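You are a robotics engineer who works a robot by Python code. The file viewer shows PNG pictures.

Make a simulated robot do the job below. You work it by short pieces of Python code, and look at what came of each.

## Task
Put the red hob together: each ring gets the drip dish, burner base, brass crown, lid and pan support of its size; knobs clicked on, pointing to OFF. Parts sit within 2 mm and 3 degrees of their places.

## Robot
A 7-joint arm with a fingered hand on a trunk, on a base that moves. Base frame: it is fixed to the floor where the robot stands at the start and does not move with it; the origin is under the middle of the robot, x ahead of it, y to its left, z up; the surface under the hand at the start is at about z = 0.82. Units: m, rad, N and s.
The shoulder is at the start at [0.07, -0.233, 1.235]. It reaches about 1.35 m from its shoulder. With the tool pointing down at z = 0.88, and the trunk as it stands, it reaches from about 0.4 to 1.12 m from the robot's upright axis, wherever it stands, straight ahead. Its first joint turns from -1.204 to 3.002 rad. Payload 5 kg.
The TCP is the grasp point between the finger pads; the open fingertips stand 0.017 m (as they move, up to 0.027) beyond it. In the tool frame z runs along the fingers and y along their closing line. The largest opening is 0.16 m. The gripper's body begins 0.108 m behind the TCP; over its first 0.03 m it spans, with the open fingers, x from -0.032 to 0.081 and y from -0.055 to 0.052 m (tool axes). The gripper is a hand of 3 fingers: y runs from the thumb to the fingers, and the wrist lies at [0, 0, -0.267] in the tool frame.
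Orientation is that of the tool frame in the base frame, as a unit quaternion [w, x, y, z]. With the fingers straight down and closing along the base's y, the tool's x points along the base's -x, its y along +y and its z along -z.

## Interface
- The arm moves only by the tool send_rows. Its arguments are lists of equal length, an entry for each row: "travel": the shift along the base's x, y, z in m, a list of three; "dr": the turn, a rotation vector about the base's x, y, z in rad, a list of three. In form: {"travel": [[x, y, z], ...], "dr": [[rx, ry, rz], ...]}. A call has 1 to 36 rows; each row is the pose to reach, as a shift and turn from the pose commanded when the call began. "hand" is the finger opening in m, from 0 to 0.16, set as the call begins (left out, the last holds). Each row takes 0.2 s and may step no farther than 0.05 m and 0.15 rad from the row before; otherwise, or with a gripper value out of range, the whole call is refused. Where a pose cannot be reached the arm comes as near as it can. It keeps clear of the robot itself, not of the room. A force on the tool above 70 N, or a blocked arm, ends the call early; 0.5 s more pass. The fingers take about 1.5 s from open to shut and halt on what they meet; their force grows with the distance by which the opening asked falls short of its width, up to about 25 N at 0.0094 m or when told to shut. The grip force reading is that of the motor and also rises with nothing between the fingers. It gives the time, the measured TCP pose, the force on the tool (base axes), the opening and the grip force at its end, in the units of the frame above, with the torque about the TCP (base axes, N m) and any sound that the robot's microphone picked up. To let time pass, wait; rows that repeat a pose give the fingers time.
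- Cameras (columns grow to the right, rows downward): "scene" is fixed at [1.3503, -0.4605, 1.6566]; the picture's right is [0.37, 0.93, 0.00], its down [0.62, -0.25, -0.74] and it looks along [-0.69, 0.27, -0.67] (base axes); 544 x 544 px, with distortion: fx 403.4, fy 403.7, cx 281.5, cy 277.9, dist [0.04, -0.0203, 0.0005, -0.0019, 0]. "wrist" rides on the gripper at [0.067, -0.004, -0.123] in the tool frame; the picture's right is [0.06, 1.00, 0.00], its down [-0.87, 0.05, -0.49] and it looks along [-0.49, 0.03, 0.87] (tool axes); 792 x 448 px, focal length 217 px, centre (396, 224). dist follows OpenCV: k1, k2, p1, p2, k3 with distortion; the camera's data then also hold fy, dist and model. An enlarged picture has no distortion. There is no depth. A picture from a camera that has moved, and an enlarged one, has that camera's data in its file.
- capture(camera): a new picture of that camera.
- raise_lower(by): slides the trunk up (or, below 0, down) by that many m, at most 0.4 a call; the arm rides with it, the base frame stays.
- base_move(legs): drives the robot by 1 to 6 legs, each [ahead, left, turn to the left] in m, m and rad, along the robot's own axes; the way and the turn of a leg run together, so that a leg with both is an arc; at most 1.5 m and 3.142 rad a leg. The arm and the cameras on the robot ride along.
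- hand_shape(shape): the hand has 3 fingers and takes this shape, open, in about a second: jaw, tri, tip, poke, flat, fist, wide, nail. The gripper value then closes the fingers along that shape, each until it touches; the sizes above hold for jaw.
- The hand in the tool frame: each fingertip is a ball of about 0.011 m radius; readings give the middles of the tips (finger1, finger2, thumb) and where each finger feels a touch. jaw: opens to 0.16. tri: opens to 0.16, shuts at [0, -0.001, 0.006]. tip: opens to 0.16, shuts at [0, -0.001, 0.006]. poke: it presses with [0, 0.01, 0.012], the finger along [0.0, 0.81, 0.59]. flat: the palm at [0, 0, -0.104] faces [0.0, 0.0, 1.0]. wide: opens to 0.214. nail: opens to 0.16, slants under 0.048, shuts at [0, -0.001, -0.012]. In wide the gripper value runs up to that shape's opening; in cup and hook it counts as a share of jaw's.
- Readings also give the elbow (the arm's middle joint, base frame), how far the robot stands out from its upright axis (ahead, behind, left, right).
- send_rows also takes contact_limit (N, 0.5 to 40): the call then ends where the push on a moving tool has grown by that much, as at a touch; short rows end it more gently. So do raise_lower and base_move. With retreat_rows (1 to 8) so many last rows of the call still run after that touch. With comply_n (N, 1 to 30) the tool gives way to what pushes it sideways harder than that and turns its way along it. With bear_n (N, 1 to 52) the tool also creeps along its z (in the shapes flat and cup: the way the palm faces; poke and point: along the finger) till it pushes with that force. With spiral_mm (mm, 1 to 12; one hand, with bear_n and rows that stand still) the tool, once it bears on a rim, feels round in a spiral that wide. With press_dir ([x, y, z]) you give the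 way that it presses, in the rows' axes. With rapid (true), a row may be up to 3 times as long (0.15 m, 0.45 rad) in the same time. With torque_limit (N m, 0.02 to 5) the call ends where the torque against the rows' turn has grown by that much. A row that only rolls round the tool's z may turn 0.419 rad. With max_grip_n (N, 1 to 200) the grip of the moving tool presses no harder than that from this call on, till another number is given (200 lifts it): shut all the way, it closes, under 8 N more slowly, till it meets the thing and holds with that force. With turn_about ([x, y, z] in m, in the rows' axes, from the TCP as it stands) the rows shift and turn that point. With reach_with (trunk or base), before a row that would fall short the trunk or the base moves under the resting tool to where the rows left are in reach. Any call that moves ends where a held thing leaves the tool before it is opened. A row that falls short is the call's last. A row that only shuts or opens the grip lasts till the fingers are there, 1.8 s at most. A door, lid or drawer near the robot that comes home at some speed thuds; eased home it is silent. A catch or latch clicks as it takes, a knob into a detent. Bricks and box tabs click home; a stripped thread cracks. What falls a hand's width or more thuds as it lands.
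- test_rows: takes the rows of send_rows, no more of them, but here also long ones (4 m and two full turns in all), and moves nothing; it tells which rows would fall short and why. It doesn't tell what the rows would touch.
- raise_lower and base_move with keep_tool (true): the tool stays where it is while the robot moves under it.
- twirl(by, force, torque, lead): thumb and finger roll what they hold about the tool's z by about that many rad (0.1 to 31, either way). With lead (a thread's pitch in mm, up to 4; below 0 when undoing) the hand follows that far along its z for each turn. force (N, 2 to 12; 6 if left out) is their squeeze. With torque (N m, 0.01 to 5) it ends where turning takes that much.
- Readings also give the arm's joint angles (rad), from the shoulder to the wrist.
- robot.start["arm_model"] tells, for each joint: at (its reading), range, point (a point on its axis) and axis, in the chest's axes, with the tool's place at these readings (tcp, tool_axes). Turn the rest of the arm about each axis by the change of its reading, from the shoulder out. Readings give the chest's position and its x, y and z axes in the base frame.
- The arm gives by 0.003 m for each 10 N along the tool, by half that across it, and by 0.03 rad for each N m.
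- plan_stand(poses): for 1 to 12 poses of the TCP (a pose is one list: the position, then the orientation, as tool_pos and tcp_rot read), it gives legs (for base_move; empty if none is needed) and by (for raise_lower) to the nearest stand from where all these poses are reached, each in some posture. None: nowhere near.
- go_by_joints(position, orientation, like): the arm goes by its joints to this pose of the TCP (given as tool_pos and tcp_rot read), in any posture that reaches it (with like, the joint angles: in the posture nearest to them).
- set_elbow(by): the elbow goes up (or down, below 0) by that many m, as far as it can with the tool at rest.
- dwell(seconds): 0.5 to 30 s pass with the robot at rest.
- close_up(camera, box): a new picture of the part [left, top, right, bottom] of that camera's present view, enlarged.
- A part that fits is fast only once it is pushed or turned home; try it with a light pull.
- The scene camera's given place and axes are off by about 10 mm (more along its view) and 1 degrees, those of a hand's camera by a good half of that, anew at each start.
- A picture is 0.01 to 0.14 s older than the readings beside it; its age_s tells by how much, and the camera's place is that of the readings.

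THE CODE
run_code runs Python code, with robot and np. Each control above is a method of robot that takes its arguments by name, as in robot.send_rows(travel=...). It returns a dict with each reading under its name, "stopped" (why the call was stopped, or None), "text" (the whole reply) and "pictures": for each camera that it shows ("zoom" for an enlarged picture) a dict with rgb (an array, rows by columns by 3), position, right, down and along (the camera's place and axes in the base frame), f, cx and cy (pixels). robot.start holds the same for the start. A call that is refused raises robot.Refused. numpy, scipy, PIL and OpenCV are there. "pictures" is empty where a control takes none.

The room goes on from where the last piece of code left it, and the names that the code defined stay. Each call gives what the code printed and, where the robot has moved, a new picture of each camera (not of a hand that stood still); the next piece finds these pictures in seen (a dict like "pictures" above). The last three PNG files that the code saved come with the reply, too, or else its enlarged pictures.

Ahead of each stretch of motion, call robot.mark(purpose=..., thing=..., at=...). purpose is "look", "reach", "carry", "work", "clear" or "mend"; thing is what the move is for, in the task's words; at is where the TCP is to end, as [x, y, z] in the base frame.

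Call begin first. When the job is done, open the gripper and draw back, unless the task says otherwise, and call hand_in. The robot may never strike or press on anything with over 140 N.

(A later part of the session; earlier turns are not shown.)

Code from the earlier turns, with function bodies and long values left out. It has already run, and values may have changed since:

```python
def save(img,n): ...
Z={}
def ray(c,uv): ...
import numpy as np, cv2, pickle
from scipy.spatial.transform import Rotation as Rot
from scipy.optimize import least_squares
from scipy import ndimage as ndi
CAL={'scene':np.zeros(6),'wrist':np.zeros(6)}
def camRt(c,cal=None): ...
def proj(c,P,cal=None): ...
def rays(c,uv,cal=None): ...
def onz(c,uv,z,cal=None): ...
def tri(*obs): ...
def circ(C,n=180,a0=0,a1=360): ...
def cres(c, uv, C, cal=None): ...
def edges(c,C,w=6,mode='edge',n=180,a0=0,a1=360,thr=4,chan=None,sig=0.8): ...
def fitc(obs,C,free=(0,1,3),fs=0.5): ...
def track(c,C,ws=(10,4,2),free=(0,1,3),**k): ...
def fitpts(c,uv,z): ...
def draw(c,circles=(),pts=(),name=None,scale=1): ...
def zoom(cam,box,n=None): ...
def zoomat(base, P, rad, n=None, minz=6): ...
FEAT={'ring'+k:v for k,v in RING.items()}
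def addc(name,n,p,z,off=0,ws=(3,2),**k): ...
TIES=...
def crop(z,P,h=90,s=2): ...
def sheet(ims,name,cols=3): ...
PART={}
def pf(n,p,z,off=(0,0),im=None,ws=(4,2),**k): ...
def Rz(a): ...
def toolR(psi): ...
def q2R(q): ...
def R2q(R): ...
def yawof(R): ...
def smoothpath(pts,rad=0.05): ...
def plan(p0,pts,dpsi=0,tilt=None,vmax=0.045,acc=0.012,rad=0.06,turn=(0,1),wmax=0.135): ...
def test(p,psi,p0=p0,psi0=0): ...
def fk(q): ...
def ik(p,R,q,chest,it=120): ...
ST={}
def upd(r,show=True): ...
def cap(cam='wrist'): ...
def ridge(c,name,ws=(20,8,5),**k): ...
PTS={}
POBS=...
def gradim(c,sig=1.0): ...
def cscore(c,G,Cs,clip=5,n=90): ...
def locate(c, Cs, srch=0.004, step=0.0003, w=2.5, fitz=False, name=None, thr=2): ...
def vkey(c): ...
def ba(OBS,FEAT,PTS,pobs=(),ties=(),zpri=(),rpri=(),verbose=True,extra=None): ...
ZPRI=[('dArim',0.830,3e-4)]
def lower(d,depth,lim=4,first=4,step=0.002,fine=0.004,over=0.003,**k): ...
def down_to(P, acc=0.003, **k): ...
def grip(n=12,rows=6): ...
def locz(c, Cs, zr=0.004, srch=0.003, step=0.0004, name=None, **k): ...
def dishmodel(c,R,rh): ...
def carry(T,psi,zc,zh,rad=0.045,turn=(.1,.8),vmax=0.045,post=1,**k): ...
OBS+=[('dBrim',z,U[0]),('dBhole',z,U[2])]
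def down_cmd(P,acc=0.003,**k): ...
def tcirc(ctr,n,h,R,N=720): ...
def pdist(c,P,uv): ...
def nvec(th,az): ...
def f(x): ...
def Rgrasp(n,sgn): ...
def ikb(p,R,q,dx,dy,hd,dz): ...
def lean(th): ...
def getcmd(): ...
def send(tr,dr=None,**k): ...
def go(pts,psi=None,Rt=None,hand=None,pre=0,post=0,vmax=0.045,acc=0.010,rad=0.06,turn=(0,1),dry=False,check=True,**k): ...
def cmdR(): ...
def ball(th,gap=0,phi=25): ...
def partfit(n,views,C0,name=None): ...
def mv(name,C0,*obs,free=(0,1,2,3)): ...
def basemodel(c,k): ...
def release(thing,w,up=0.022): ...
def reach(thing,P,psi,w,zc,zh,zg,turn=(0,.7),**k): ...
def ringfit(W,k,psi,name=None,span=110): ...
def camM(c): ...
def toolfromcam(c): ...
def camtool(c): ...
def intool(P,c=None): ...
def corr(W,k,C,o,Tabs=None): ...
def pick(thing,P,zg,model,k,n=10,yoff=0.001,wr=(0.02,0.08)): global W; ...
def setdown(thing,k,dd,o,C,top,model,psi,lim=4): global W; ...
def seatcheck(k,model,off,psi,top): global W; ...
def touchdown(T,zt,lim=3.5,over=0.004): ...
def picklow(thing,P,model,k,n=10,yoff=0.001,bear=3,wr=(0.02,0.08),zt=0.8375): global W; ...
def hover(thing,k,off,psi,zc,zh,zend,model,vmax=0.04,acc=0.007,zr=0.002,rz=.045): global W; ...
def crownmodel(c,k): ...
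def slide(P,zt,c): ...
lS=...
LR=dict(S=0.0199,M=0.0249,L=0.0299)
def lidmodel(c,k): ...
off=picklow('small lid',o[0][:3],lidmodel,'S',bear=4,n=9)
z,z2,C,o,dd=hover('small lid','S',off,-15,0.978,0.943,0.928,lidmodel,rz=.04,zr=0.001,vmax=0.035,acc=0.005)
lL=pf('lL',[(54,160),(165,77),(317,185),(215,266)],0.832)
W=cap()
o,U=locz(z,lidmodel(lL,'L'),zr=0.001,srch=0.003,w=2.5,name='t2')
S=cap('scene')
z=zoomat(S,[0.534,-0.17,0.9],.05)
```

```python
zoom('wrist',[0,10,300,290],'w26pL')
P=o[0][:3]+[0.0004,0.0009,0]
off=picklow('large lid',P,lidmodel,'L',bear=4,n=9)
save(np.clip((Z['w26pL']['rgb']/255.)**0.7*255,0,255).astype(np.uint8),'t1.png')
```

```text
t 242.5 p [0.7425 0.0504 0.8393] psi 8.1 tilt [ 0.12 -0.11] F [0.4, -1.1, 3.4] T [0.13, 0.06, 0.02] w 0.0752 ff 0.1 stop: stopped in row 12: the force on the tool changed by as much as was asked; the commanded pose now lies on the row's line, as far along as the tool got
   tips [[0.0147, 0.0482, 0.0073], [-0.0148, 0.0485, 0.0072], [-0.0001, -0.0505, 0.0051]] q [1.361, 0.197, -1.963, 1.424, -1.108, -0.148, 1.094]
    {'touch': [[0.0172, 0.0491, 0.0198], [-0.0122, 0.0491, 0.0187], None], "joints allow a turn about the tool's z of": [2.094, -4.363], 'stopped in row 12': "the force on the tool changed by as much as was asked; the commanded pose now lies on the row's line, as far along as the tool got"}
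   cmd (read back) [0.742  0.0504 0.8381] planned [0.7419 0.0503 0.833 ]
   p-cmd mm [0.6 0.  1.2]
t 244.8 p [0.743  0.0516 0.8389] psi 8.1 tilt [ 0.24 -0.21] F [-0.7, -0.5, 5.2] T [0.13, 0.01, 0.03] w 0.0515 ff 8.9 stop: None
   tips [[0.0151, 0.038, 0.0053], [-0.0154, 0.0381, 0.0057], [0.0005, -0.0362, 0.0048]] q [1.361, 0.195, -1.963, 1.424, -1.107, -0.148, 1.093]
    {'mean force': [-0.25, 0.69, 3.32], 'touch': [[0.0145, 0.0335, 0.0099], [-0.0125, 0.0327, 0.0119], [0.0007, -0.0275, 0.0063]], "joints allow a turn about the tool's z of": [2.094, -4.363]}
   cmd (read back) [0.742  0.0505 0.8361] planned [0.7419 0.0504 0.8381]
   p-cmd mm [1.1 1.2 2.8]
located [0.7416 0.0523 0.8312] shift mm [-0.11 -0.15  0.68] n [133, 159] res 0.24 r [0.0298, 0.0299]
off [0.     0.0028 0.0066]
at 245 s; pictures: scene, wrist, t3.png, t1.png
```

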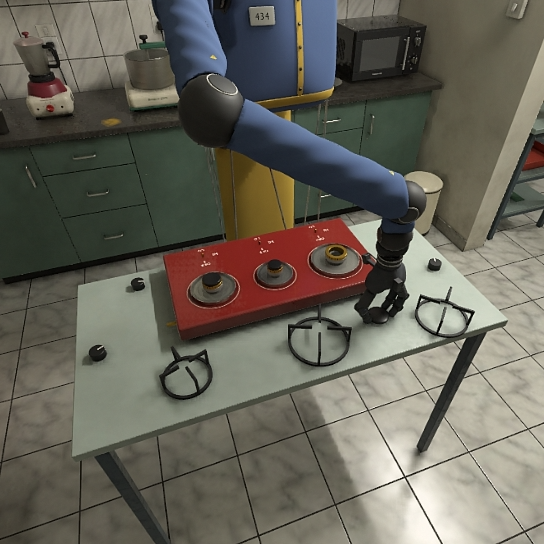

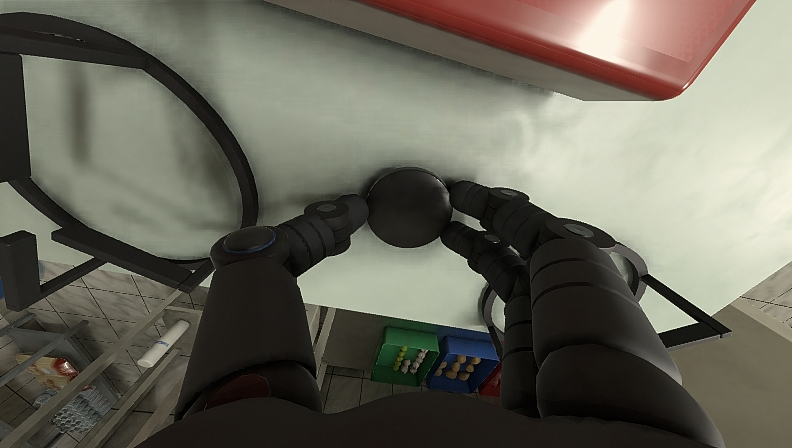

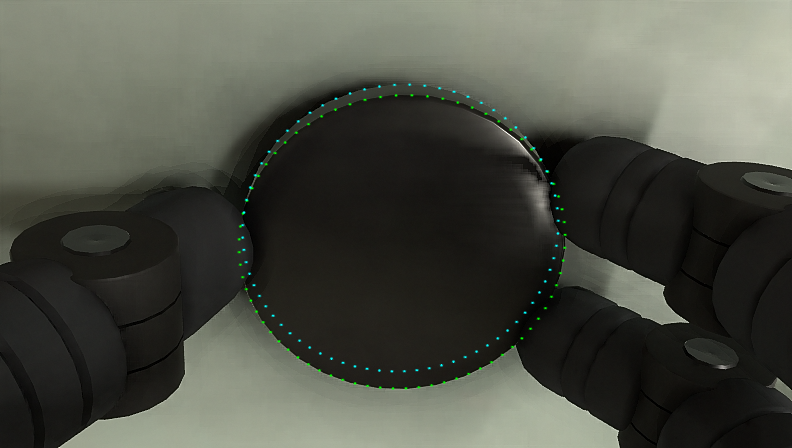

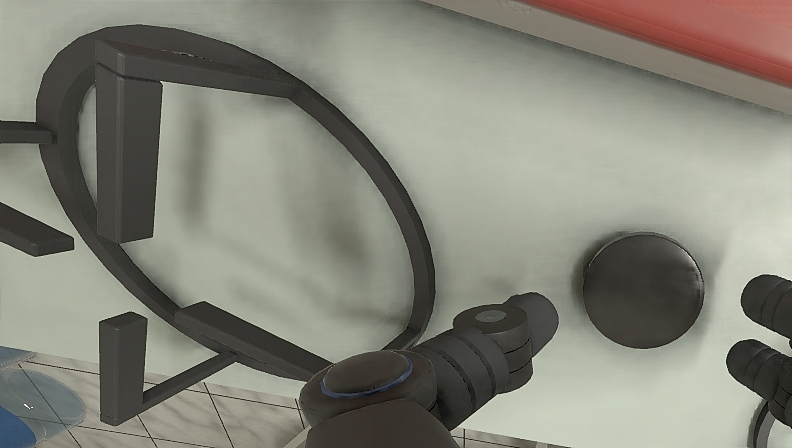

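```python
z,z2,C,o,dd=hover('large lid','L',off,8,0.978,0.943,0.928,lidmodel,rz=.045,zr=0.001,vmax=0.035,acc=0.005)
draw(z2,o+[[C[0],C[1],C[2]+.0355,.0319]],name='t3')
assert np.linalg.norm(dd)<0.003 and np.linalg.norm(intool(o[0])-off)<0.0015
h,e=setdown('large lid','L',dd,o,C,0.042,lidmodel,8,lim=5)
S=cap('scene');z=zoomat(S,[0.541,0.02,0.91],.05);save(z['rgb'],'t2.png')
```

```text
t 248.6 p [0.5424 0.0168 0.943 ] psi 8.1 tilt [ 0.02 -0.23] F [0.7, 0.7, -0.5] T [0.0, -0.04, -0.01] w 0.0512 ff 9.0 stop: None
   tips [[0.0151, 0.038, 0.0053], [-0.0144, 0.0374, 0.0077], [0.0005, -0.0362, 0.0048]] q [1.482, 0.305, -1.986, 2.032, -1.21, -0.278, 1.553]
    {'touch': [[0.0115, 0.0294, 0.0059], [-0.0105, 0.0298, 0.0067], [-0.0011, -0.0274, 0.0059]], "joints allow a turn about the tool's z of": [1.396, -4.712]}
   p-cmd mm [ 1.  -0.5  0. ]
ring L 212 212 fixed z [0.5395 0.0188 0.8795] free z [0.5395 0.0188 0.8793] res 0.08
located [0.5409 0.0189 0.9354] shift mm [ 0.02 -0.19  0.42] n [130, 176] res 0.24 r [0.0298, 0.0299]
d [-0.0014 -0.0001] e [ 0.0004 -0.0008] rel [-0.0012 -0.0007] abs [-0.0001  0.    ] in tool [-0.      0.0027  0.0072]
correction [-0.0008 -0.0004]
t 252.2 p [0.5401 0.0178 0.9283] psi 8.0 tilt [ 0.02 -0.23] F [0.7, -0.8, 0.2] T [0.0, -0.04, -0.05] w 0.0512 ff 8.4 stop: stopped in row 14: the force on the tool changed by as much as was asked; the commanded pose now lies on the row's line, as far along as the tool got
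   tips [[0.0151, 0.038, 0.0053], [-0.0144, 0.0374, 0.0077], [0.0005, -0.0362, 0.0048]] q [1.461, 0.305, -1.993, 2.016, -1.201, -0.297, 1.539]
    {'touch': [[0.0116, 0.0297, 0.0068], [-0.0119, 0.0296, 0.0073], [-0.0005, -0.027, 0.0065]], "joints allow a turn about the tool's z of": [1.396, -4.712], 'stopped in row 14': "the force on the tool changed by as much as was asked; the commanded pose now lies on the row's line, as far along as the tool got"}
   cmd (read back) [0.541  0.0168 0.9276] planned [0.5407 0.0169 0.925 ]
   p-cmd mm [-0.7  0.9  0.7]
ring L 203 203 fixed z [0.5414 0.019  0.8795] free z [0.5413 0.019  0.8788] res 0.08
located [0.5411 0.019  0.9213] shift mm [-0.05 -0.03  0.47] n [127, 159] res 0.26 r [0.0298, 0.0299]
top over hob 0.0426 (want 0.0420) off [-0.0001  0.0001]
at 252 s; pictures: scene, wrist, t3.png, t1.png, t2.png
```

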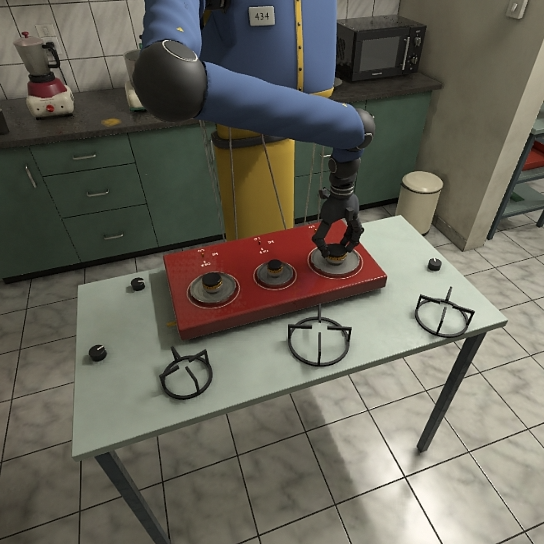

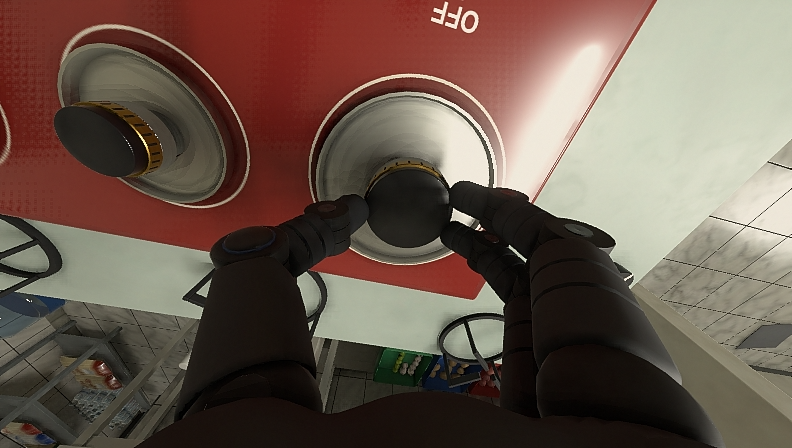

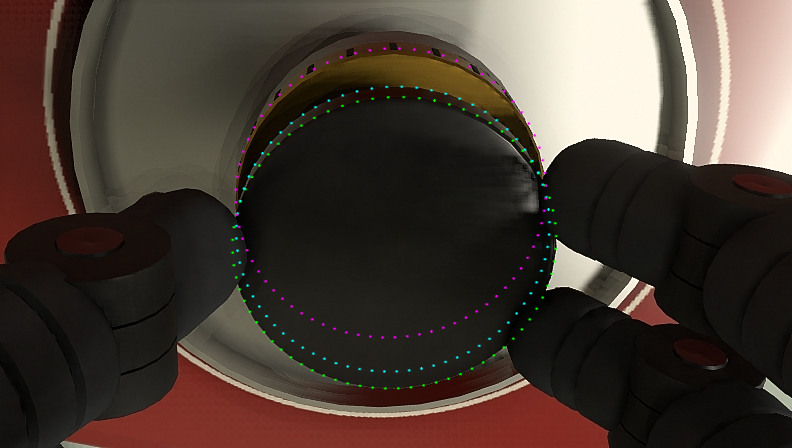

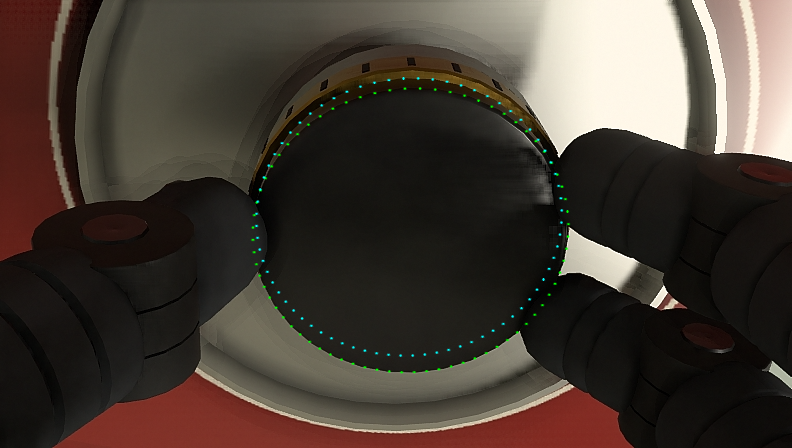

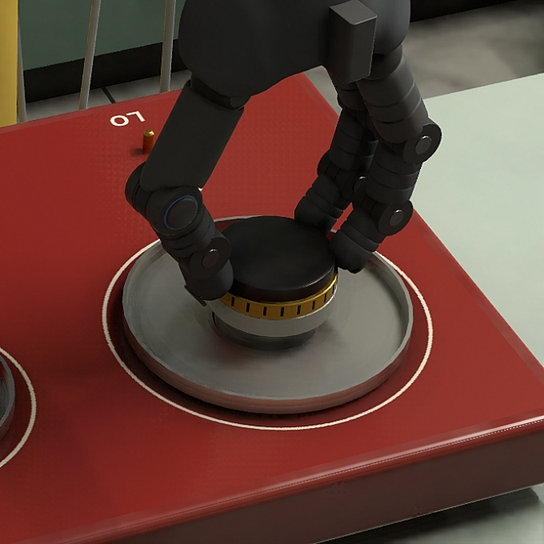

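```python
ba(OBS,FEAT,PTS,POBS,TIES,ZPRI,verbose=False)
for k in 'MSL': print(k,FEAT['ring'+k])
print(CAL)
HOBYAW=-np.degrees(np.arctan2(FEAT['ringL'][0]-FEAT['ringM'][0],FEAT['ringL'][1]-FEAT['ringM'][1]));print('hob yaw',HOBYAW)
SUP={}
for n in ['pL','pS']:
    P=np.array([PTS[n+str(i)] for i in range(4)]);m=P.mean(0);a=np.degrees(np.arctan2(*(P-m)[:,1::-1].T));SUP[n[1]]=dict(c=m,a=np.degrees(np.angle(np.exp(4j*np.radians(a)).sum()))/4);print(n,m,a,np.hypot(*(P-m)[:,:2].T))
P=onz(Z['s0pM'],[(136,156),(315,108),(449,251),(263,302)],SUP['L']['c'][2]);m=P.mean(0);a=np.degrees(np.arctan2(*(P-m)[:,1::-1].T));SUP['M']=dict(c=m,a=np.degrees(np.angle(np.exp(4j*np.radians(a)).sum()))/4);print(SUP)
ends=onz(Z['w1pL'],[(467,32),(571,118)],SUP['L']['c'][2]);print('bar ends r',np.hypot(*(ends-SUP['L']['c'])[:,:2].T))
e=onz(Z['w1pL'],[(557,122),(585,113),(531,394),(551,392),(527,398),(527,418),(550,411)],SUP['L']['c'][2]);print('bar width',np.linalg.norm(e[0]-e[1]),np.linalg.norm(e[2]-e[3]),'post',np.linalg.norm(e[4]-e[5]),np.linalg.norm(e[5]-e[6]))
hs=np.arange(0.004,0.014,0.0005);print([ (round(h,4),np.round(proj(Z['w1pL'],e[0]-[0,0,h])[0])) for h in hs[::2]],'bottom corner seen at (515,133)')
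for k,im,pp in [('S','s0pS',[(232,214),(293,180),(247,183),(279,218)]),('M','s0pM',[(250,192),(326,216),(291,186),(282,229)])]:
    ee=onz(Z[im],pp,SUP['L']['c'][2]);print(k,np.hypot(*(ee-ee.mean(0))[:,:2].T))
```

```text
M [ 0.5269 -0.3505  0.8794  0.0714]
S [ 0.5336 -0.1701  0.8794  0.0613]
L [0.5407 0.0201 0.8795 0.0814]
{'scene': array([-0.0011, -0.0012, -0.0034, -0.008 , -0.0083,  0.0046]), 'wrist': array([-0.0051,  0.0024, -0.003 ,  0.0029, -0.0058, -0.0033])}
hob yaw -2.1253791769152848
pL [ 0.7573 -0.1333  0.8792] [ 154.7925 -115.3631   64.6001  -25.6021] [0.0771 0.077  0.0775 0.077 ]
pS [ 0.739  -0.4759  0.8788] [-163.4328  105.8817  -73.9694   16.3499] [0.0579 0.0576 0.0574 0.0577]
{'L': {'c': array([ 0.7573, -0.1333,  0.8792]), 'a': np.float64(-25.39314036815235)}, 'S': {'c': array([ 0.739 , -0.4759,  0.8788]), 'a': np.float64(16.207358115421037)}, 'M': {'c': array([0.8086, 0.2156, 0.8792]), 'a': np.float64(42.347763047386366)}}
bar ends r [0.0193 0.0199]
bar width 0.004952514489567301 0.004533183054337522 post 0.005154500375896296 0.004992196019380064
[(np.float64(0.004), array([539., 127.])), (np.float64(0.005), array([535., 128.])), (np.float64(0.006), array([530., 129.])), (np.float64(0.007), array([526., 130.])), (np.float64(0.008), array([522., 131.])), (np.float64(0.009), array([518., 132.])), (np.float64(0.01), array([514., 133.])), (np.float64(0.011), array([510., 134.])), (np.float64(0.012), array([506., 135.])), (np.float64(0.013), array([502., 136.]))] bottom corner seen at (515,133)
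S [0.0128 0.0135 0.0106 0.012 ]
M [0.0164 0.0165 0.0133 0.0157]
at 252 s; pictures: none, as the robot has not moved
```

```python
LIB9=r'''
SR=dict(L=0.080,M=0.070,S=0.060);SEND=dict(L=0.0193,M=0.016,S=0.0127)
def supmodel(k,hr=0.006,H=0.059):
    Ro=SR[k];Ri=Ro-0.007;E=[];F=[]
    a=np.linspace(0,2*np.pi,97)
    ring=lambda r,z:np.c_[r*np.cos(a),r*np.sin(a),np.full(len(a),z)]
    cs=[ring(Ro-.0001,0),ring(Ro-.0001,hr),ring(Ri,hr),ring(Ri,0)]
    for j in range(4):
        A,B=cs[j],cs[(j+1)%4]
        for i in range(96):
            F.append(np.array([A[i],A[i+1],B[i+1],B[i]]));E.append(((A[i]+A[i+1])/2,A[i+1]-A[i]))
    def box(lo,hi,R):
        V=np.array([[x,y,z] for x in (lo[0],hi[0]) for y in (lo[1],hi[1]) for z in (lo[2],hi[2])])@R.T
        for f in [(0,1,3,2),(4,5,7,6),(0,1,5,4),(2,3,7,6),(0,2,6,4),(1,3,7,5)]: F.append(V[list(f)])
        for i,j in [(0,1),(2,3),(4,5),(6,7),(0,2),(1,3),(4,6),(5,7),(0,4),(1,5),(2,6),(3,7)]:
            L=np.linalg.norm(V[j]-V[i]);n=max(1,int(L/0.004))
            for t in (np.arange(n)+.5)/n: E.append((V[i]+t*(V[j]-V[i]),V[j]-V[i]))
    for q in range(4):
        R=Rz(90*q);box((Ro-.0052,-.0024,hr),(Ro-.0002,.0024,H),R);box((SEND[k],-.0024,H-.0099),(Ro-.005,.0024,H-.0001),R)
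    P=np.array([e[0] for e in E]);T=np.array([e[1] for e in E]);T/=np.linalg.norm(T,axis=1)[:,None]
    return P,T,np.array(F)
def supsil(c,M,pos,R):
    P,T,F=M;H,W=c['rgb'].shape[:2];mask=np.zeros((H*2,W*2),np.uint8)
    uv=proj(c,(F.reshape(-1,3))@R.T+pos).reshape(-1,4,2)
    for q in uv: cv2.fillConvexPoly(mask,np.round((q*2-.5)*8).astype(np.int32),1,cv2.LINE_8,3)
    p=proj(c,P@R.T+pos);t=proj(c,(P+1e-4*T)@R.T+pos)-p;t/=np.linalg.norm(t,axis=1)[:,None];n=np.c_[t[:,1],-t[:,0]]
    ok=(p[:,0]>12)&(p[:,0]<W-12)&(p[:,1]>12)&(p[:,1]<H-12)
    def m(q): i=np.clip(np.floor(q*2).astype(int),0,[2*W-1,2*H-1]);return mask[i[:,1],i[:,0]]>0
    a,b=m(p+1.2*n),m(p-1.2*n);n[a&~b]*=-1;ok&=(a!=b)&~m(p+4*n)
    return np.where(ok)[0],p[ok],n[ok]
def suptrack(cams,k,pos,R,free=6,ws=(14,8,4,3),name=None,dark=115,thr=3):
    M=supmodel(k);pos=np.array(pos,float);R=R.copy()
    gs=[ndi.gaussian_filter(np.sqrt(c['rgb'].astype(float).max(2)+8)*16,0.8) for c in cams]
    for w in ws:
        D=[]
        for c,g in zip(cams,gs):
            idx,p,n=supsil(c,M,pos,R);s=np.arange(-w-3,w+3.01,0.25)
            xy=p[:,None]+s[None,:,None]*n[:,None]-.5;v=ndi.map_coordinates(g,[xy[...,1],xy[...,0]],order=1,mode='nearest')
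            d=ndi.gaussian_filter1d(v,2,axis=1,order=1)*4;vin=np.roll(v,10,axis=1)
            d=np.where((abs(s)<=w)&(vin<np.sqrt(dark+8)*16),d,-9);j=np.argmax(np.minimum(d,14)+0.02*d-0.04*abs(s),axis=1)
            for _ in range(6):
                r_=np.arange(len(j));j=np.clip(j+(d[r_,np.minimum(j+1,len(s)-1)]>d[r_,j])*1-(d[r_,np.maximum(j-1,0)]>d[r_,j])*1,0,len(s)-1)
            ok=d[np.arange(len(j)),j]>thr
            D.append((c,M[0][idx[ok]],(p+s[j][:,None]*n)[ok],n[ok]))
        piv=np.array([0,0,0.03])
        def pose(x):
            x=np.r_[x,np.zeros(6-len(x))];dR=Rot.from_rotvec([x[4],x[5],x[3]]).as_matrix();R2=dR@R
            return pos+x[:3]+R@piv-R2@piv,R2
        def f(x):
            q,R2=pose(x);return np.concatenate([((proj(c,P@R2.T+q)-u)*n).sum(1) for c,P,u,n in D if len(P)])
        r=least_squares(f,np.zeros(free),loss='cauchy',f_scale=max(0.7,w/5),x_scale=[1e-3]*3+[1e-2]*(free-3));pos,R=pose(r.x)
    yaw=np.degrees(np.arctan2(R[1,0],R[0,0]));print('support',k,pos,'yaw %.2f'%yaw,'tilt (deg, its up axis x y)',np.round(np.degrees(R[:2,2]),2),'n',len(r.fun),'res %.2f'%np.median(abs(r.fun)))
    if name: draw(cams[0],[],[supsil(cams[0],M,pos,R)[1]],name=name)
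    return pos,R
'''
open('lib9.py','w').write(LIB9);exec(LIB9)
def suppos(k): return np.r_[SUP[k]['c'][:2],0.82],Rz(SUP[k]['a'])
suptrack([Z['w1pL']],'L',*suppos('L'),name='t1');suptrack([Z['w26pL']],'L',*suppos('L'),name='t2');suptrack([Z['w0pL']],'L',*suppos('L'))
for k in 'LMS':
    p,R=suptrack([Z['s0p'+k]],k,*suppos(k),ws=(6,4,3),name='t3' if k=='M' else None)
```

```text
support L [ 0.7575 -0.1337  0.8215] yaw -25.59 tilt (deg, its up axis x y) [-0.28  0.16] n 165 res 0.48
support L [ 0.7563 -0.1352  0.8206] yaw -25.28 tilt (deg, its up axis x y) [0.07 0.13] n 246 res 0.26
support L [ 0.7585 -0.1329  0.8219] yaw -25.27 tilt (deg, its up axis x y) [0.   0.02] n 357 res 0.50
support L [ 0.7611 -0.1354  0.825 ] yaw -25.04 tilt (deg, its up axis x y) [-0.   0.2] n 375 res 0.48
support M [0.8124 0.211  0.8255] yaw 42.51 tilt (deg, its up axis x y) [0.12 0.12] n 373 res 0.50
support S [ 0.7431 -0.476   0.825 ] yaw 16.58 tilt (deg, its up axis x y) [0.03 0.16] n 289 res 0.48
at 252 s; pictures: t1.png, t2.png, t3.png
```

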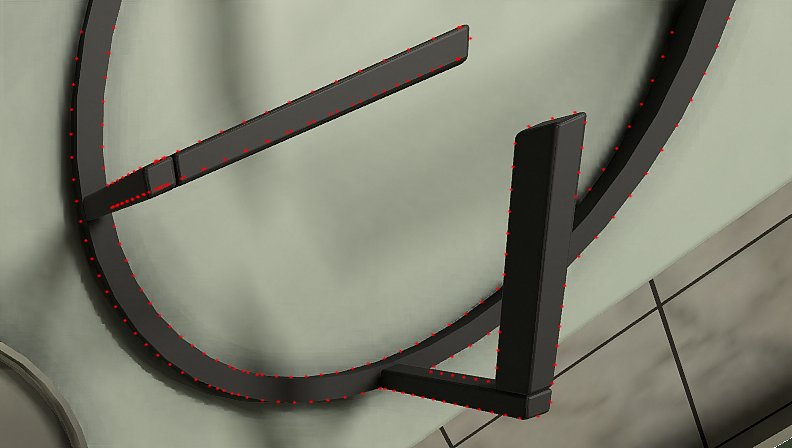

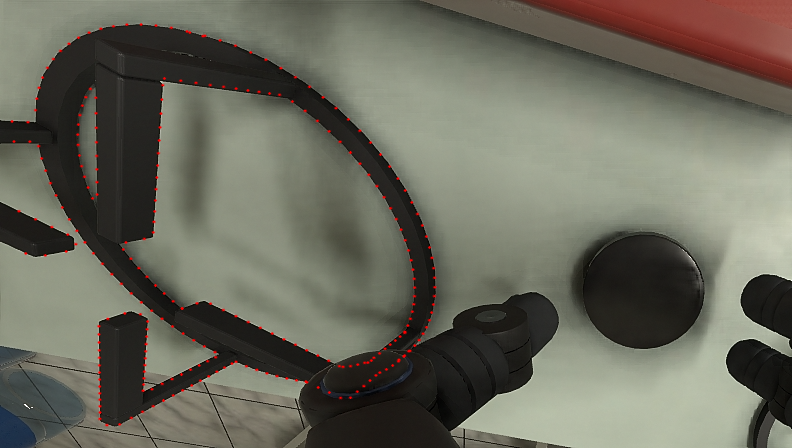

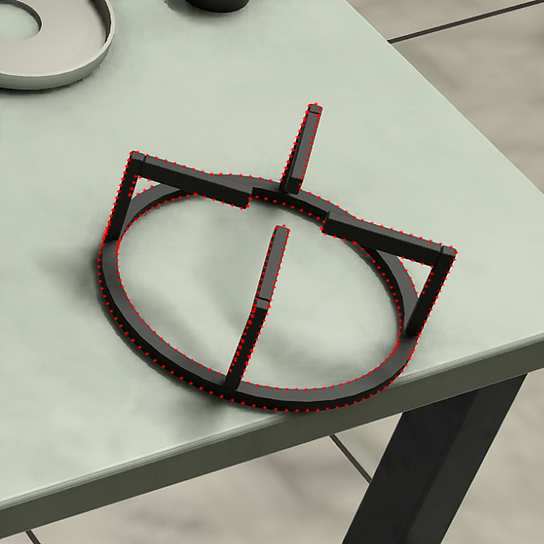

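```python
SR.update(L=0.0804,M=0.0704,S=0.0604)
GR=dict(L=0.045,M=0.042,S=0.039)
def barpoint(k,pos,a): return np.array([pos[0]+GR[k]*np.cos(np.radians(a)),pos[1]+GR[k]*np.sin(np.radians(a)),0.8803])
r=release('large lid',0.072)
pos,R=suppos('L');a=SUP['L']['a'];P=barpoint('L',pos,a)
r=reach('large pan support',P,a,0.030,0.965,0.906,0.8803)
W=cap();z=zoomat(W,pos+[0,0,.02],.1,'w27')
pos,R=suptrack([z],'L',pos,R,name='t1')
S=cap('scene');z=zoomat(S,[0.541,0.02,0.9],.05);save(z['rgb'],'t2.png')
p,Rt=camtool(W);a=np.degrees(np.arctan2(R[1,0],R[0,0]));print('bar point in tool',Rt.T@(barpoint('L',pos,a)-p),'yaw diff',a-yawof(Rt))
```

```text
t 254.3 p [0.5414 0.0172 0.9485] psi 8.1 tilt [ 0.02 -0.34] F [-0.1, 0.1, -0.9] T [0.02, -0.04, -0.03] w 0.0717 ff 0.0 stop: None
   tips [[0.0144, 0.0454, 0.0076], [-0.015, 0.0456, 0.0074], [-0.0005, -0.0477, 0.0052]] q [1.484, 0.311, -1.974, 2.042, -1.222, -0.274, 1.56]
    {"joints allow a turn about the tool's z of": [1.396, -4.712]}
   p-cmd mm [ 0.6  0.3 -1.1]
t 257.2 p [ 0.7963 -0.1512  0.9047] psi -25.1 tilt [0. 0.] F [1.3, -0.1, 0.3] T [-0.02, -0.01, 0.02] w 0.0297 ff 0.0 stop: None
   tips [[0.015, 0.0259, 0.0072], [-0.0143, 0.0263, 0.0071], [-0.0002, -0.0269, 0.0045]] q [1.466, 0.49, -1.957, 1.522, -1.131, -0.079, 1.471]
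    {"joints allow a turn about the tool's z of": [1.571, -4.712]}
   p-cmd mm [-1.6  1.4 -1.3]
support L [ 0.756  -0.1333  0.8197] yaw -25.31 tilt (deg, its up axis x y) [-0.32 -0.11] n 346 res 0.45
bar point in tool [-0.0018 -0.0011  0.0246] yaw diff -0.1444228505836982
at 257 s; pictures: scene, wrist, t1.png, t2.png
```

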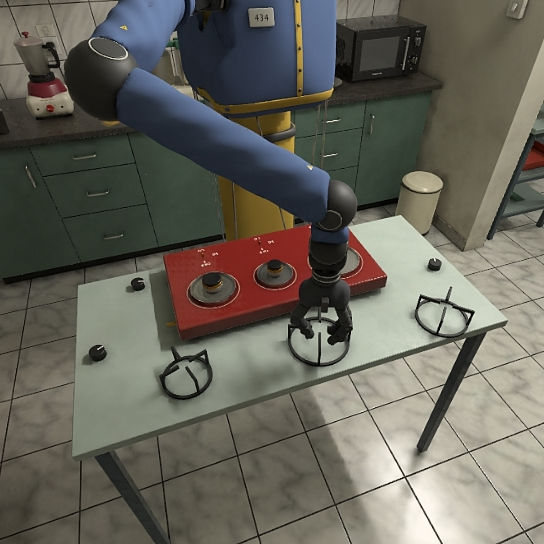

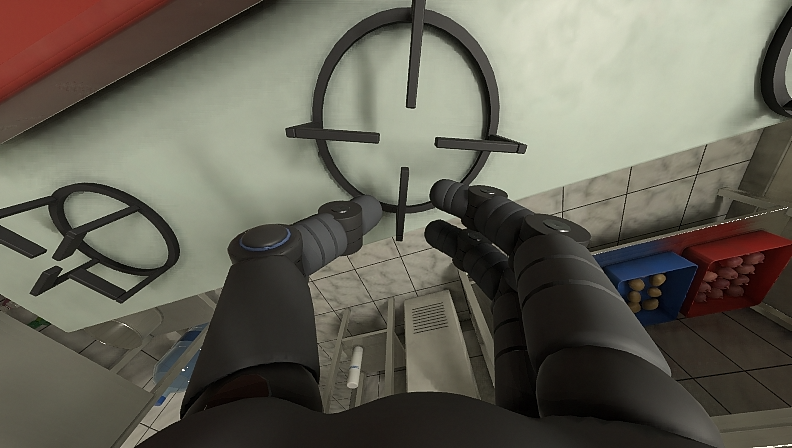

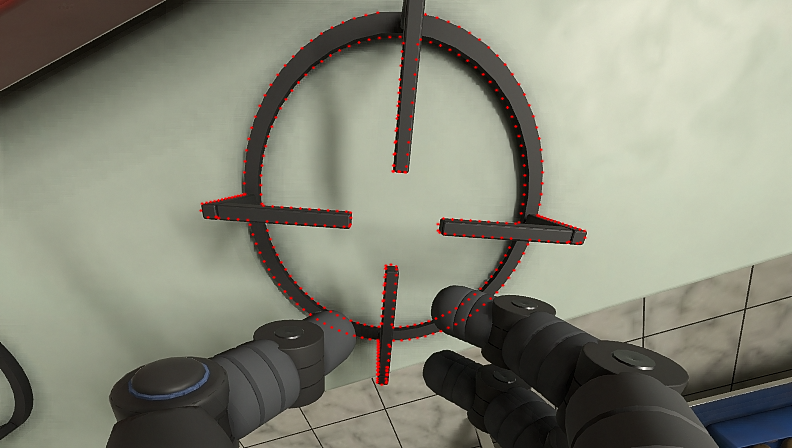

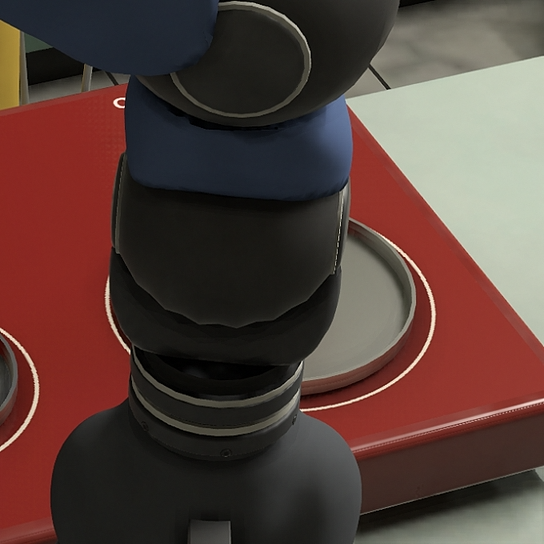

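```python
P=barpoint('L',pos,a);P[:2]=(P[:2]+barpoint('L',suppos('L')[0],a)[:2])/2;P[2]=0.8800
robot.mark(purpose='reach',thing='large pan support',at=P.tolist())
r=down_cmd(P,acc=0.004)
r=grip(22,6)
W=cap();z=zoomat(W,pos+[0,0,.02],.11)
pos,R=suptrack([z],'L',pos,R,name='t1')
robot.mark(purpose='carry',thing='large pan support',at=[0.586,0.018,0.94])
r=send([[0,0,z] for z in (0.001,0.003,0.006,0.010,0.015,0.019,0.021,0.021,0.021)])
W=cap();z=zoomat(W,pos+[0,0,.04],.11)
pos,R=suptrack([z],'L',pos+[0,0,.02],R,name='t2',ws=(25,14,8,4,3))
```

```text
t 258.7 p [ 0.7966 -0.1514  0.8799] psi -25.2 tilt [ 0.09 -0.14] F [0.0, 0.3, 0.8] T [0.06, -0.04, 0.03] w 0.0297 ff 0.0 stop: None
   tips [[0.015, 0.0259, 0.0072], [-0.0143, 0.0263, 0.0071], [-0.0002, -0.0269, 0.0045]] q [1.433, 0.478, -1.97, 1.484, -1.098, -0.091, 1.45]
    {"joints allow a turn about the tool's z of": [1.745, -4.712]}
   p-cmd mm [-0.7  1.2 -0.1]
t 261.6 p [ 0.7966 -0.1512  0.8795] psi -25.2 tilt [ 0.06 -0.25] F [-0.5, -0.2, -0.4] T [0.03, 0.03, 0.0] w 0.0022 ff 21.6 stop: None
   tips [[0.0146, 0.0095, 0.006], [-0.0148, 0.0102, 0.0065], [0.0001, -0.0132, 0.0034]] q [1.433, 0.478, -1.97, 1.484, -1.096, -0.093, 1.45]
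    {'mean force': [-0.08, 0.08, 0.25], 'touch': [[0.0148, 0.0019, 0.0059], [-0.0147, 0.0019, 0.0063], [-0.0004, -0.004, 0.0042]], "joints allow a turn about the tool's z of": [1.745, -4.712]}
   p-cmd mm [-0.7  1.4 -0.5]
support L [ 0.7573 -0.1345  0.8195] yaw -25.44 tilt (deg, its up axis x y) [-0.04  0.36] n 298 res 0.56
t 263.5 p [ 0.7977 -0.1519  0.9011] psi -25.1 tilt [-0.1  -0.45] F [0.4, 0.0, -2.6] T [-0.05, -0.12, 0.02] w 0.0018 ff 21.7 stop: None
   tips [[0.0148, 0.011, 0.0072], [-0.0148, 0.0102, 0.0065], [0.0001, -0.0132, 0.0034]] q [1.456, 0.489, -1.957, 1.511, -1.124, -0.089, 1.464]
    {'mean force': [0.02, 0.63, -2.72], 'touch': [[0.0147, 0.0021, 0.0058], [-0.0149, 0.0014, 0.0056], [0.0003, -0.0046, 0.0055]], "joints allow a turn about the tool's z of": [1.571, -4.712]}
   p-cmd mm [0.4 0.7 0.1]
support L [ 0.7616 -0.1376  0.8391] yaw -26.46 tilt (deg, its up axis x y) [-2.63  4.93] n 309 res 0.44
at 264 s; pictures: scene, wrist, t1.png, t2.png
```

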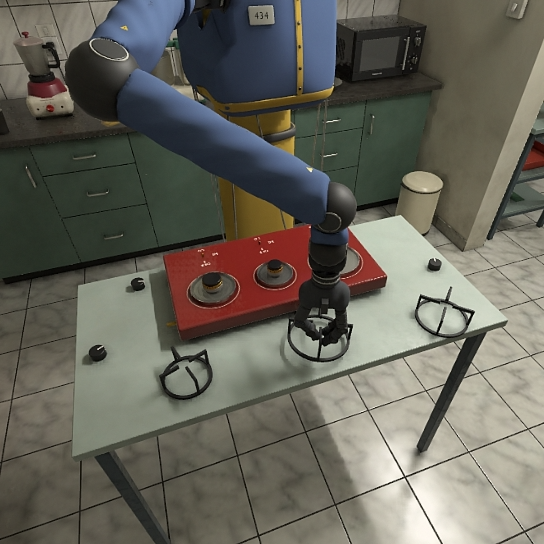

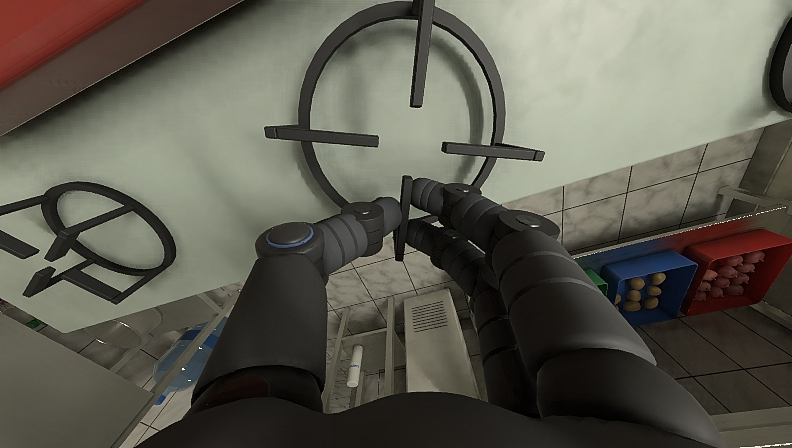

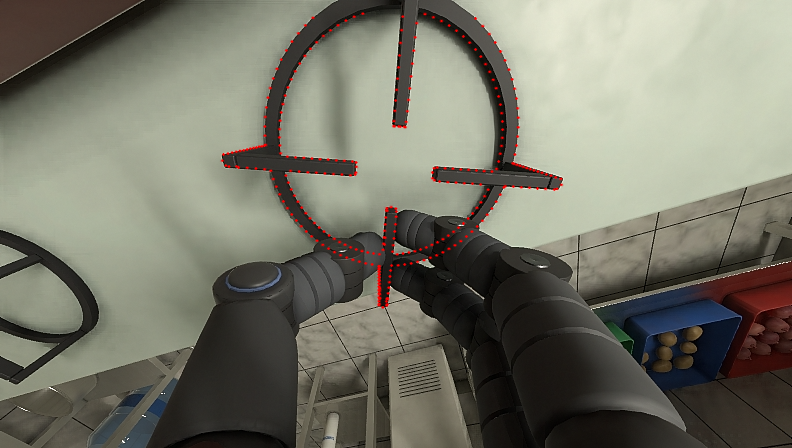

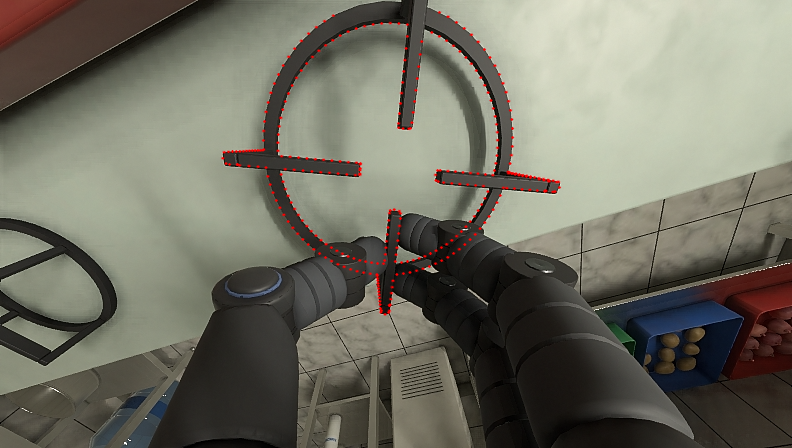

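```python
def inhand(pos,R,c=None):
    p,Rt=camtool(c or W);return Rt.T@(pos-p),Rt.T@R
h0=inhand(pos,R)
r=upd(robot.dwell(seconds=1.5))
W=cap();z=zoomat(W,pos+[0,0,.02],.11)
pos,R=suptrack([z],'L',pos,R,name='t2');h1=inhand(pos,R)
print(h0[0],h1[0],np.degrees(Rot.from_matrix(h1[1]@h0[1].T).as_rotvec()))
```

```text
t 265.0 p [ 0.7976 -0.152   0.901 ] psi -25.1 tilt [-0.1  -0.45] F [-1.0, 0.4, -2.5] T [-0.11, -0.09, -0.01] w 0.0018 ff 21.5 stop: None
   tips [[0.0147, 0.0097, 0.0071], [-0.0148, 0.0102, 0.0065], [0.0001, -0.0132, 0.0034]] q [1.456, 0.489, -1.957, 1.511, -1.124, -0.089, 1.464]
    {'mean force': [-0.15, -0.01, -2.75], 'touch': [[0.0152, 0.0025, 0.0064], [-0.0153, 0.0015, 0.0057], [-0.0004, -0.0042, 0.0047]]}
support L [ 0.7616 -0.1383  0.8388] yaw -25.92 tilt (deg, its up axis x y) [-2.9   5.32] n 312 res 0.38
[ 0.0407 -0.0026  0.0619] [ 0.0404 -0.0033  0.0621] [ 0.2923 -0.3908 -0.5169]
at 265 s; pictures: scene, wrist, t2.png
```

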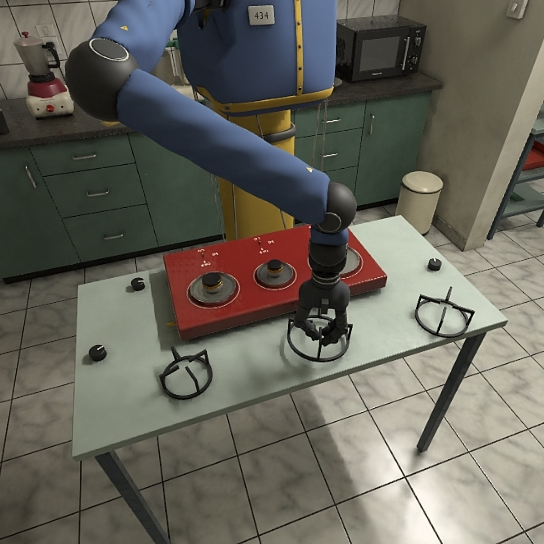

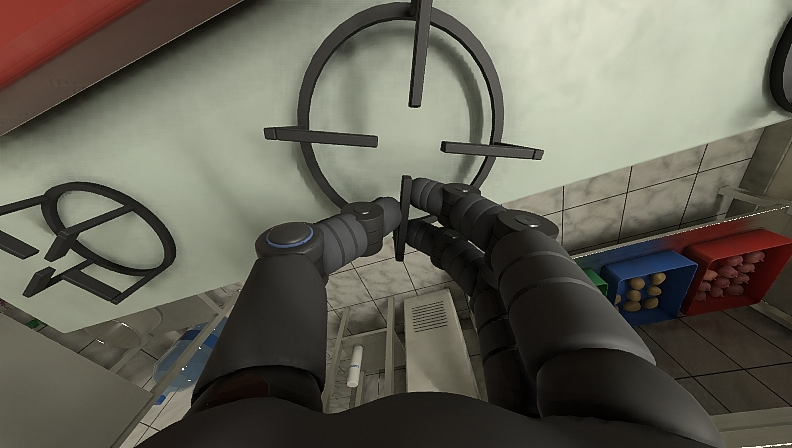

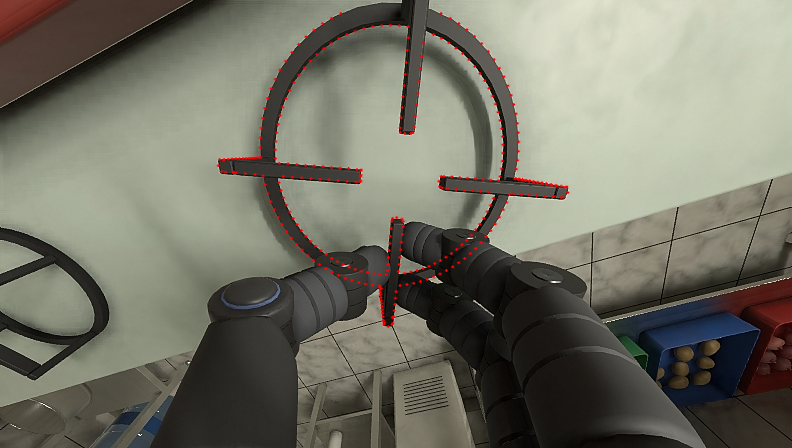

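```python
def toolfor(h,pos,R): Rt=R@h[1].T;return np.array(pos)-Rt@h[0],Rt
def supcarry(k,thing,h,yaw,zc=0.948,zh=0.902,extra=(0.5,-0.7,0),vmax=0.04,rad=0.03):
    global W
    hp=(h[0],Rot.from_rotvec(np.radians(extra)).as_matrix()@h[1])
    T=FEAT['ring'+k][:2];P1,Rt=toolfor(hp,[T[0],T[1],zc],Rz(yaw));P2=P1-[0,0,zc-zh];c=ST['cmd']
    robot.mark(purpose='carry',thing=thing,at=(P1-[0,0,zc-0.8795]).tolist())
    r=go([(c[0],c[1],P1[2]),P1,P2],Rt=Rt,turn=(.1,.8),vmax=vmax,acc=0.007,rad=rad,post=1)
    assert not r['stopped']
    return supmeasure(k,hp)
def supmeasure(k,h,name='t1'):
    global W
    W=cap();p,Rt=camtool(W);pos,R=p+Rt@h[0],Rt@h[1]
    z=zoomat(W,pos+[0,0,.02],SR[k]+.025,'sup');pos,R=suptrack([z],k,pos,R,ws=(20,12,6,4,3),name=name,dark=100)
    return z,pos,R
z,pos,R=supcarry('L','large pan support',h1,HOBYAW)
h2=inhand(pos,R);print(h2[0],np.degrees(Rot.from_matrix(h2[1]@h1[1].T).as_rotvec()))
T=FEAT['ringL'];draw(z,[T,[T[0],T[1],T[2]+.01,.072],[T[0],T[1],T[2]+.01,.070],[T[0],T[1],T[2]+.0425,.0298]],name='t2')
```

```text
t 268.5 p [0.5853 0.0192 0.9606] psi -0.9 tilt [4.51 5.12] F [-0.4, 0.3, -3.2] T [0.01, -0.12, 0.0] w 0.0015 ff 22.5 stop: None
   tips [[0.0149, 0.0104, 0.0058], [-0.0148, 0.0102, 0.0065], [0.0001, -0.0132, 0.0034]] q [1.475, 0.379, -1.913, 1.934, -1.175, -0.127, 1.543]
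    {'touch': [[0.0148, 0.0019, 0.006], [-0.0148, 0.0023, 0.0069], [-0.0007, -0.0037, 0.0048]], "joints allow a turn about the tool's z of": [1.396, -4.712]}
   p-cmd mm [-1.3  1.   0.4]
support L [0.5404 0.0198 0.901 ] yaw -1.34 tilt (deg, its up axis x y) [ 0.14 -0.27] n 266 res 0.47
[ 0.0397 -0.0047  0.0624] [ 0.5063 -0.7133 -0.6885]
at 269 s; pictures: scene, wrist, t1.png, t2.png
```

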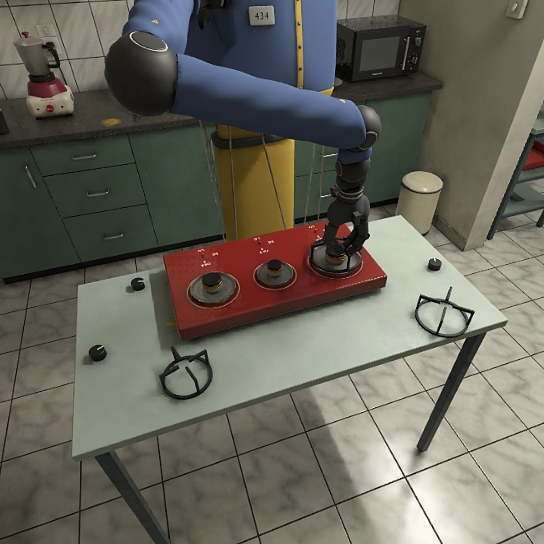

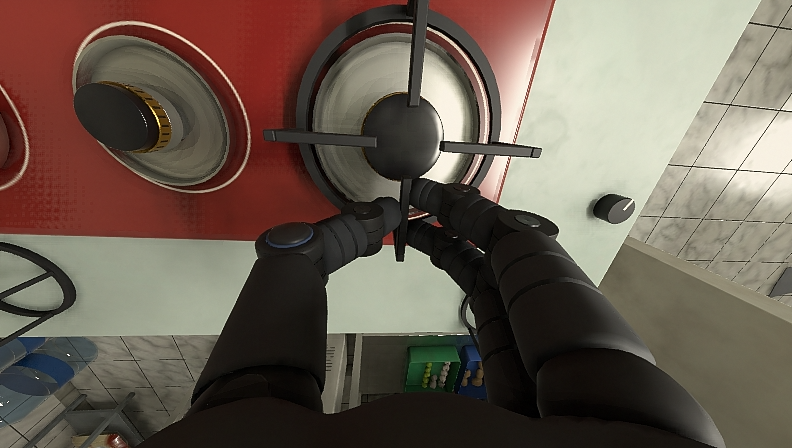

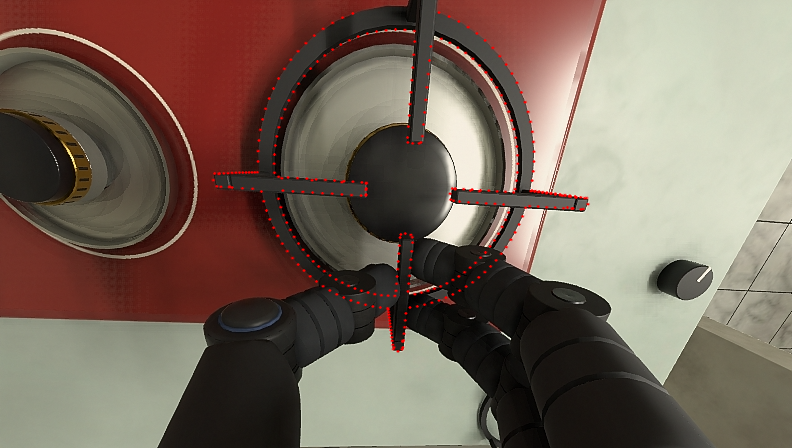

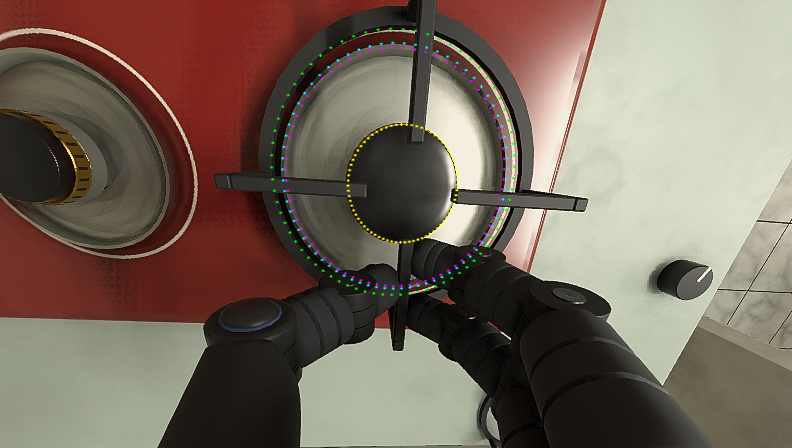

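```python
DR=dict(L=0.0719,M=0.0619,S=0.0519)
def dishunder(z,k,name='t2'):
    T=FEAT['ring'+k]
    od,U=locate(z,[[T[0],T[1],T[2]+.01,DR[k]],[T[0],T[1],T[2]+.01,DR[k]-.002]],srch=0.0024,w=2)
    ol,U=locate(z,[[T[0],T[1],T[2]+.0427,LR[k]-.0001]],srch=0.0024,w=2)
    draw(z,od+ol,name=name,scale=1);return od[0],ol[0]
od,ol=dishunder(z,'L')
pc,_=camtool(W);e=((pc+ST['p'])/2-ST['cmd'])[:2];print('support',pos,'dish',od,'lid',ol,'e',e)
creep=(ST['Rc']@[-0.0003,-0.0006,0])[:2]
dd=od[:2]-pos[:2]+0.6*e-creep;print(dd)
assert np.linalg.norm(dd)<0.003
robot.mark(purpose='carry',thing='large pan support',at=[*(ST['cmd'][:2]+dd),ST['cmd'][2]-(pos[2]-0.8795)])
r=lower(dd,pos[2]-0.8795,first=2,lim=4.5,step=0.0025)
z,pos,R=supmeasure('L',h2);od,ol=dishunder(z,'L');print('off lid',pos[:2]-ol[:2])
S=cap('scene');z=zoomat(S,[0.541,0.02,0.9],.09);save(z['rgb'],'t3.png')
```

```text
located [0.5412 0.0189 0.8895] shift mm [ 0.46 -1.18  0.  ] n [122, 91] res 0.15 r [0.0719, 0.0699]
located [0.5406 0.0199 0.9222] shift mm [-0.09 -0.19  0.  ] n [88] res 0.69 r [0.0299]
support [0.5404 0.0198 0.901 ] dish [0.5412 0.0189 0.8895 0.0719] lid [0.5406 0.0199 0.9222 0.0298] e [-0.001   0.0009]
[-0.0002  0.0003]
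t 272.1 p [0.5881 0.0201 0.9402] psi -0.9 tilt [4.51 5.12] F [0.3, -0.2, -1.7] T [0.01, -0.1, -0.02] w 0.0013 ff 21.8 stop: stopped in row 15: the force on the tool changed by as much as was asked; the commanded pose now lies on the row's line, as far along as the tool got
   tips [[0.0149, 0.0104, 0.0058], [-0.0148, 0.0102, 0.0065], [0.0001, -0.0132, 0.0034]] q [1.461, 0.374, -1.934, 1.911, -1.148, -0.138, 1.524]
    {'touch': [[0.0162, 0.0022, 0.007], [-0.0147, 0.0015, 0.0065], [-0.0005, -0.004, 0.0052]], "joints allow a turn about the tool's z of": [1.571, -4.712], 'stopped in row 15': "the force on the tool changed by as much as was asked; the commanded pose now lies on the row's line, as far along as the tool got"}
   cmd (read back) [0.5864 0.0184 0.9381] planned [0.5864 0.0185 0.9357]
   p-cmd mm [1.7 1.6 2.1]
support L [0.5399 0.0172 0.8788] yaw -0.79 tilt (deg, its up axis x y) [1.78 1.9 ] n 246 res 1.18
located [0.5397 0.0189 0.8895] shift mm [-0.95 -1.21  0.  ] n [138, 128] res 0.24 r [0.072, 0.0699]
located [0.539  0.0194 0.9222] shift mm [-1.66 -0.74  0.  ] n [105] res 0.72 r [0.0301]
off lid [ 0.0009 -0.0022]
at 272 s; pictures: scene, wrist, t1.png, t2.png, t3.png
```

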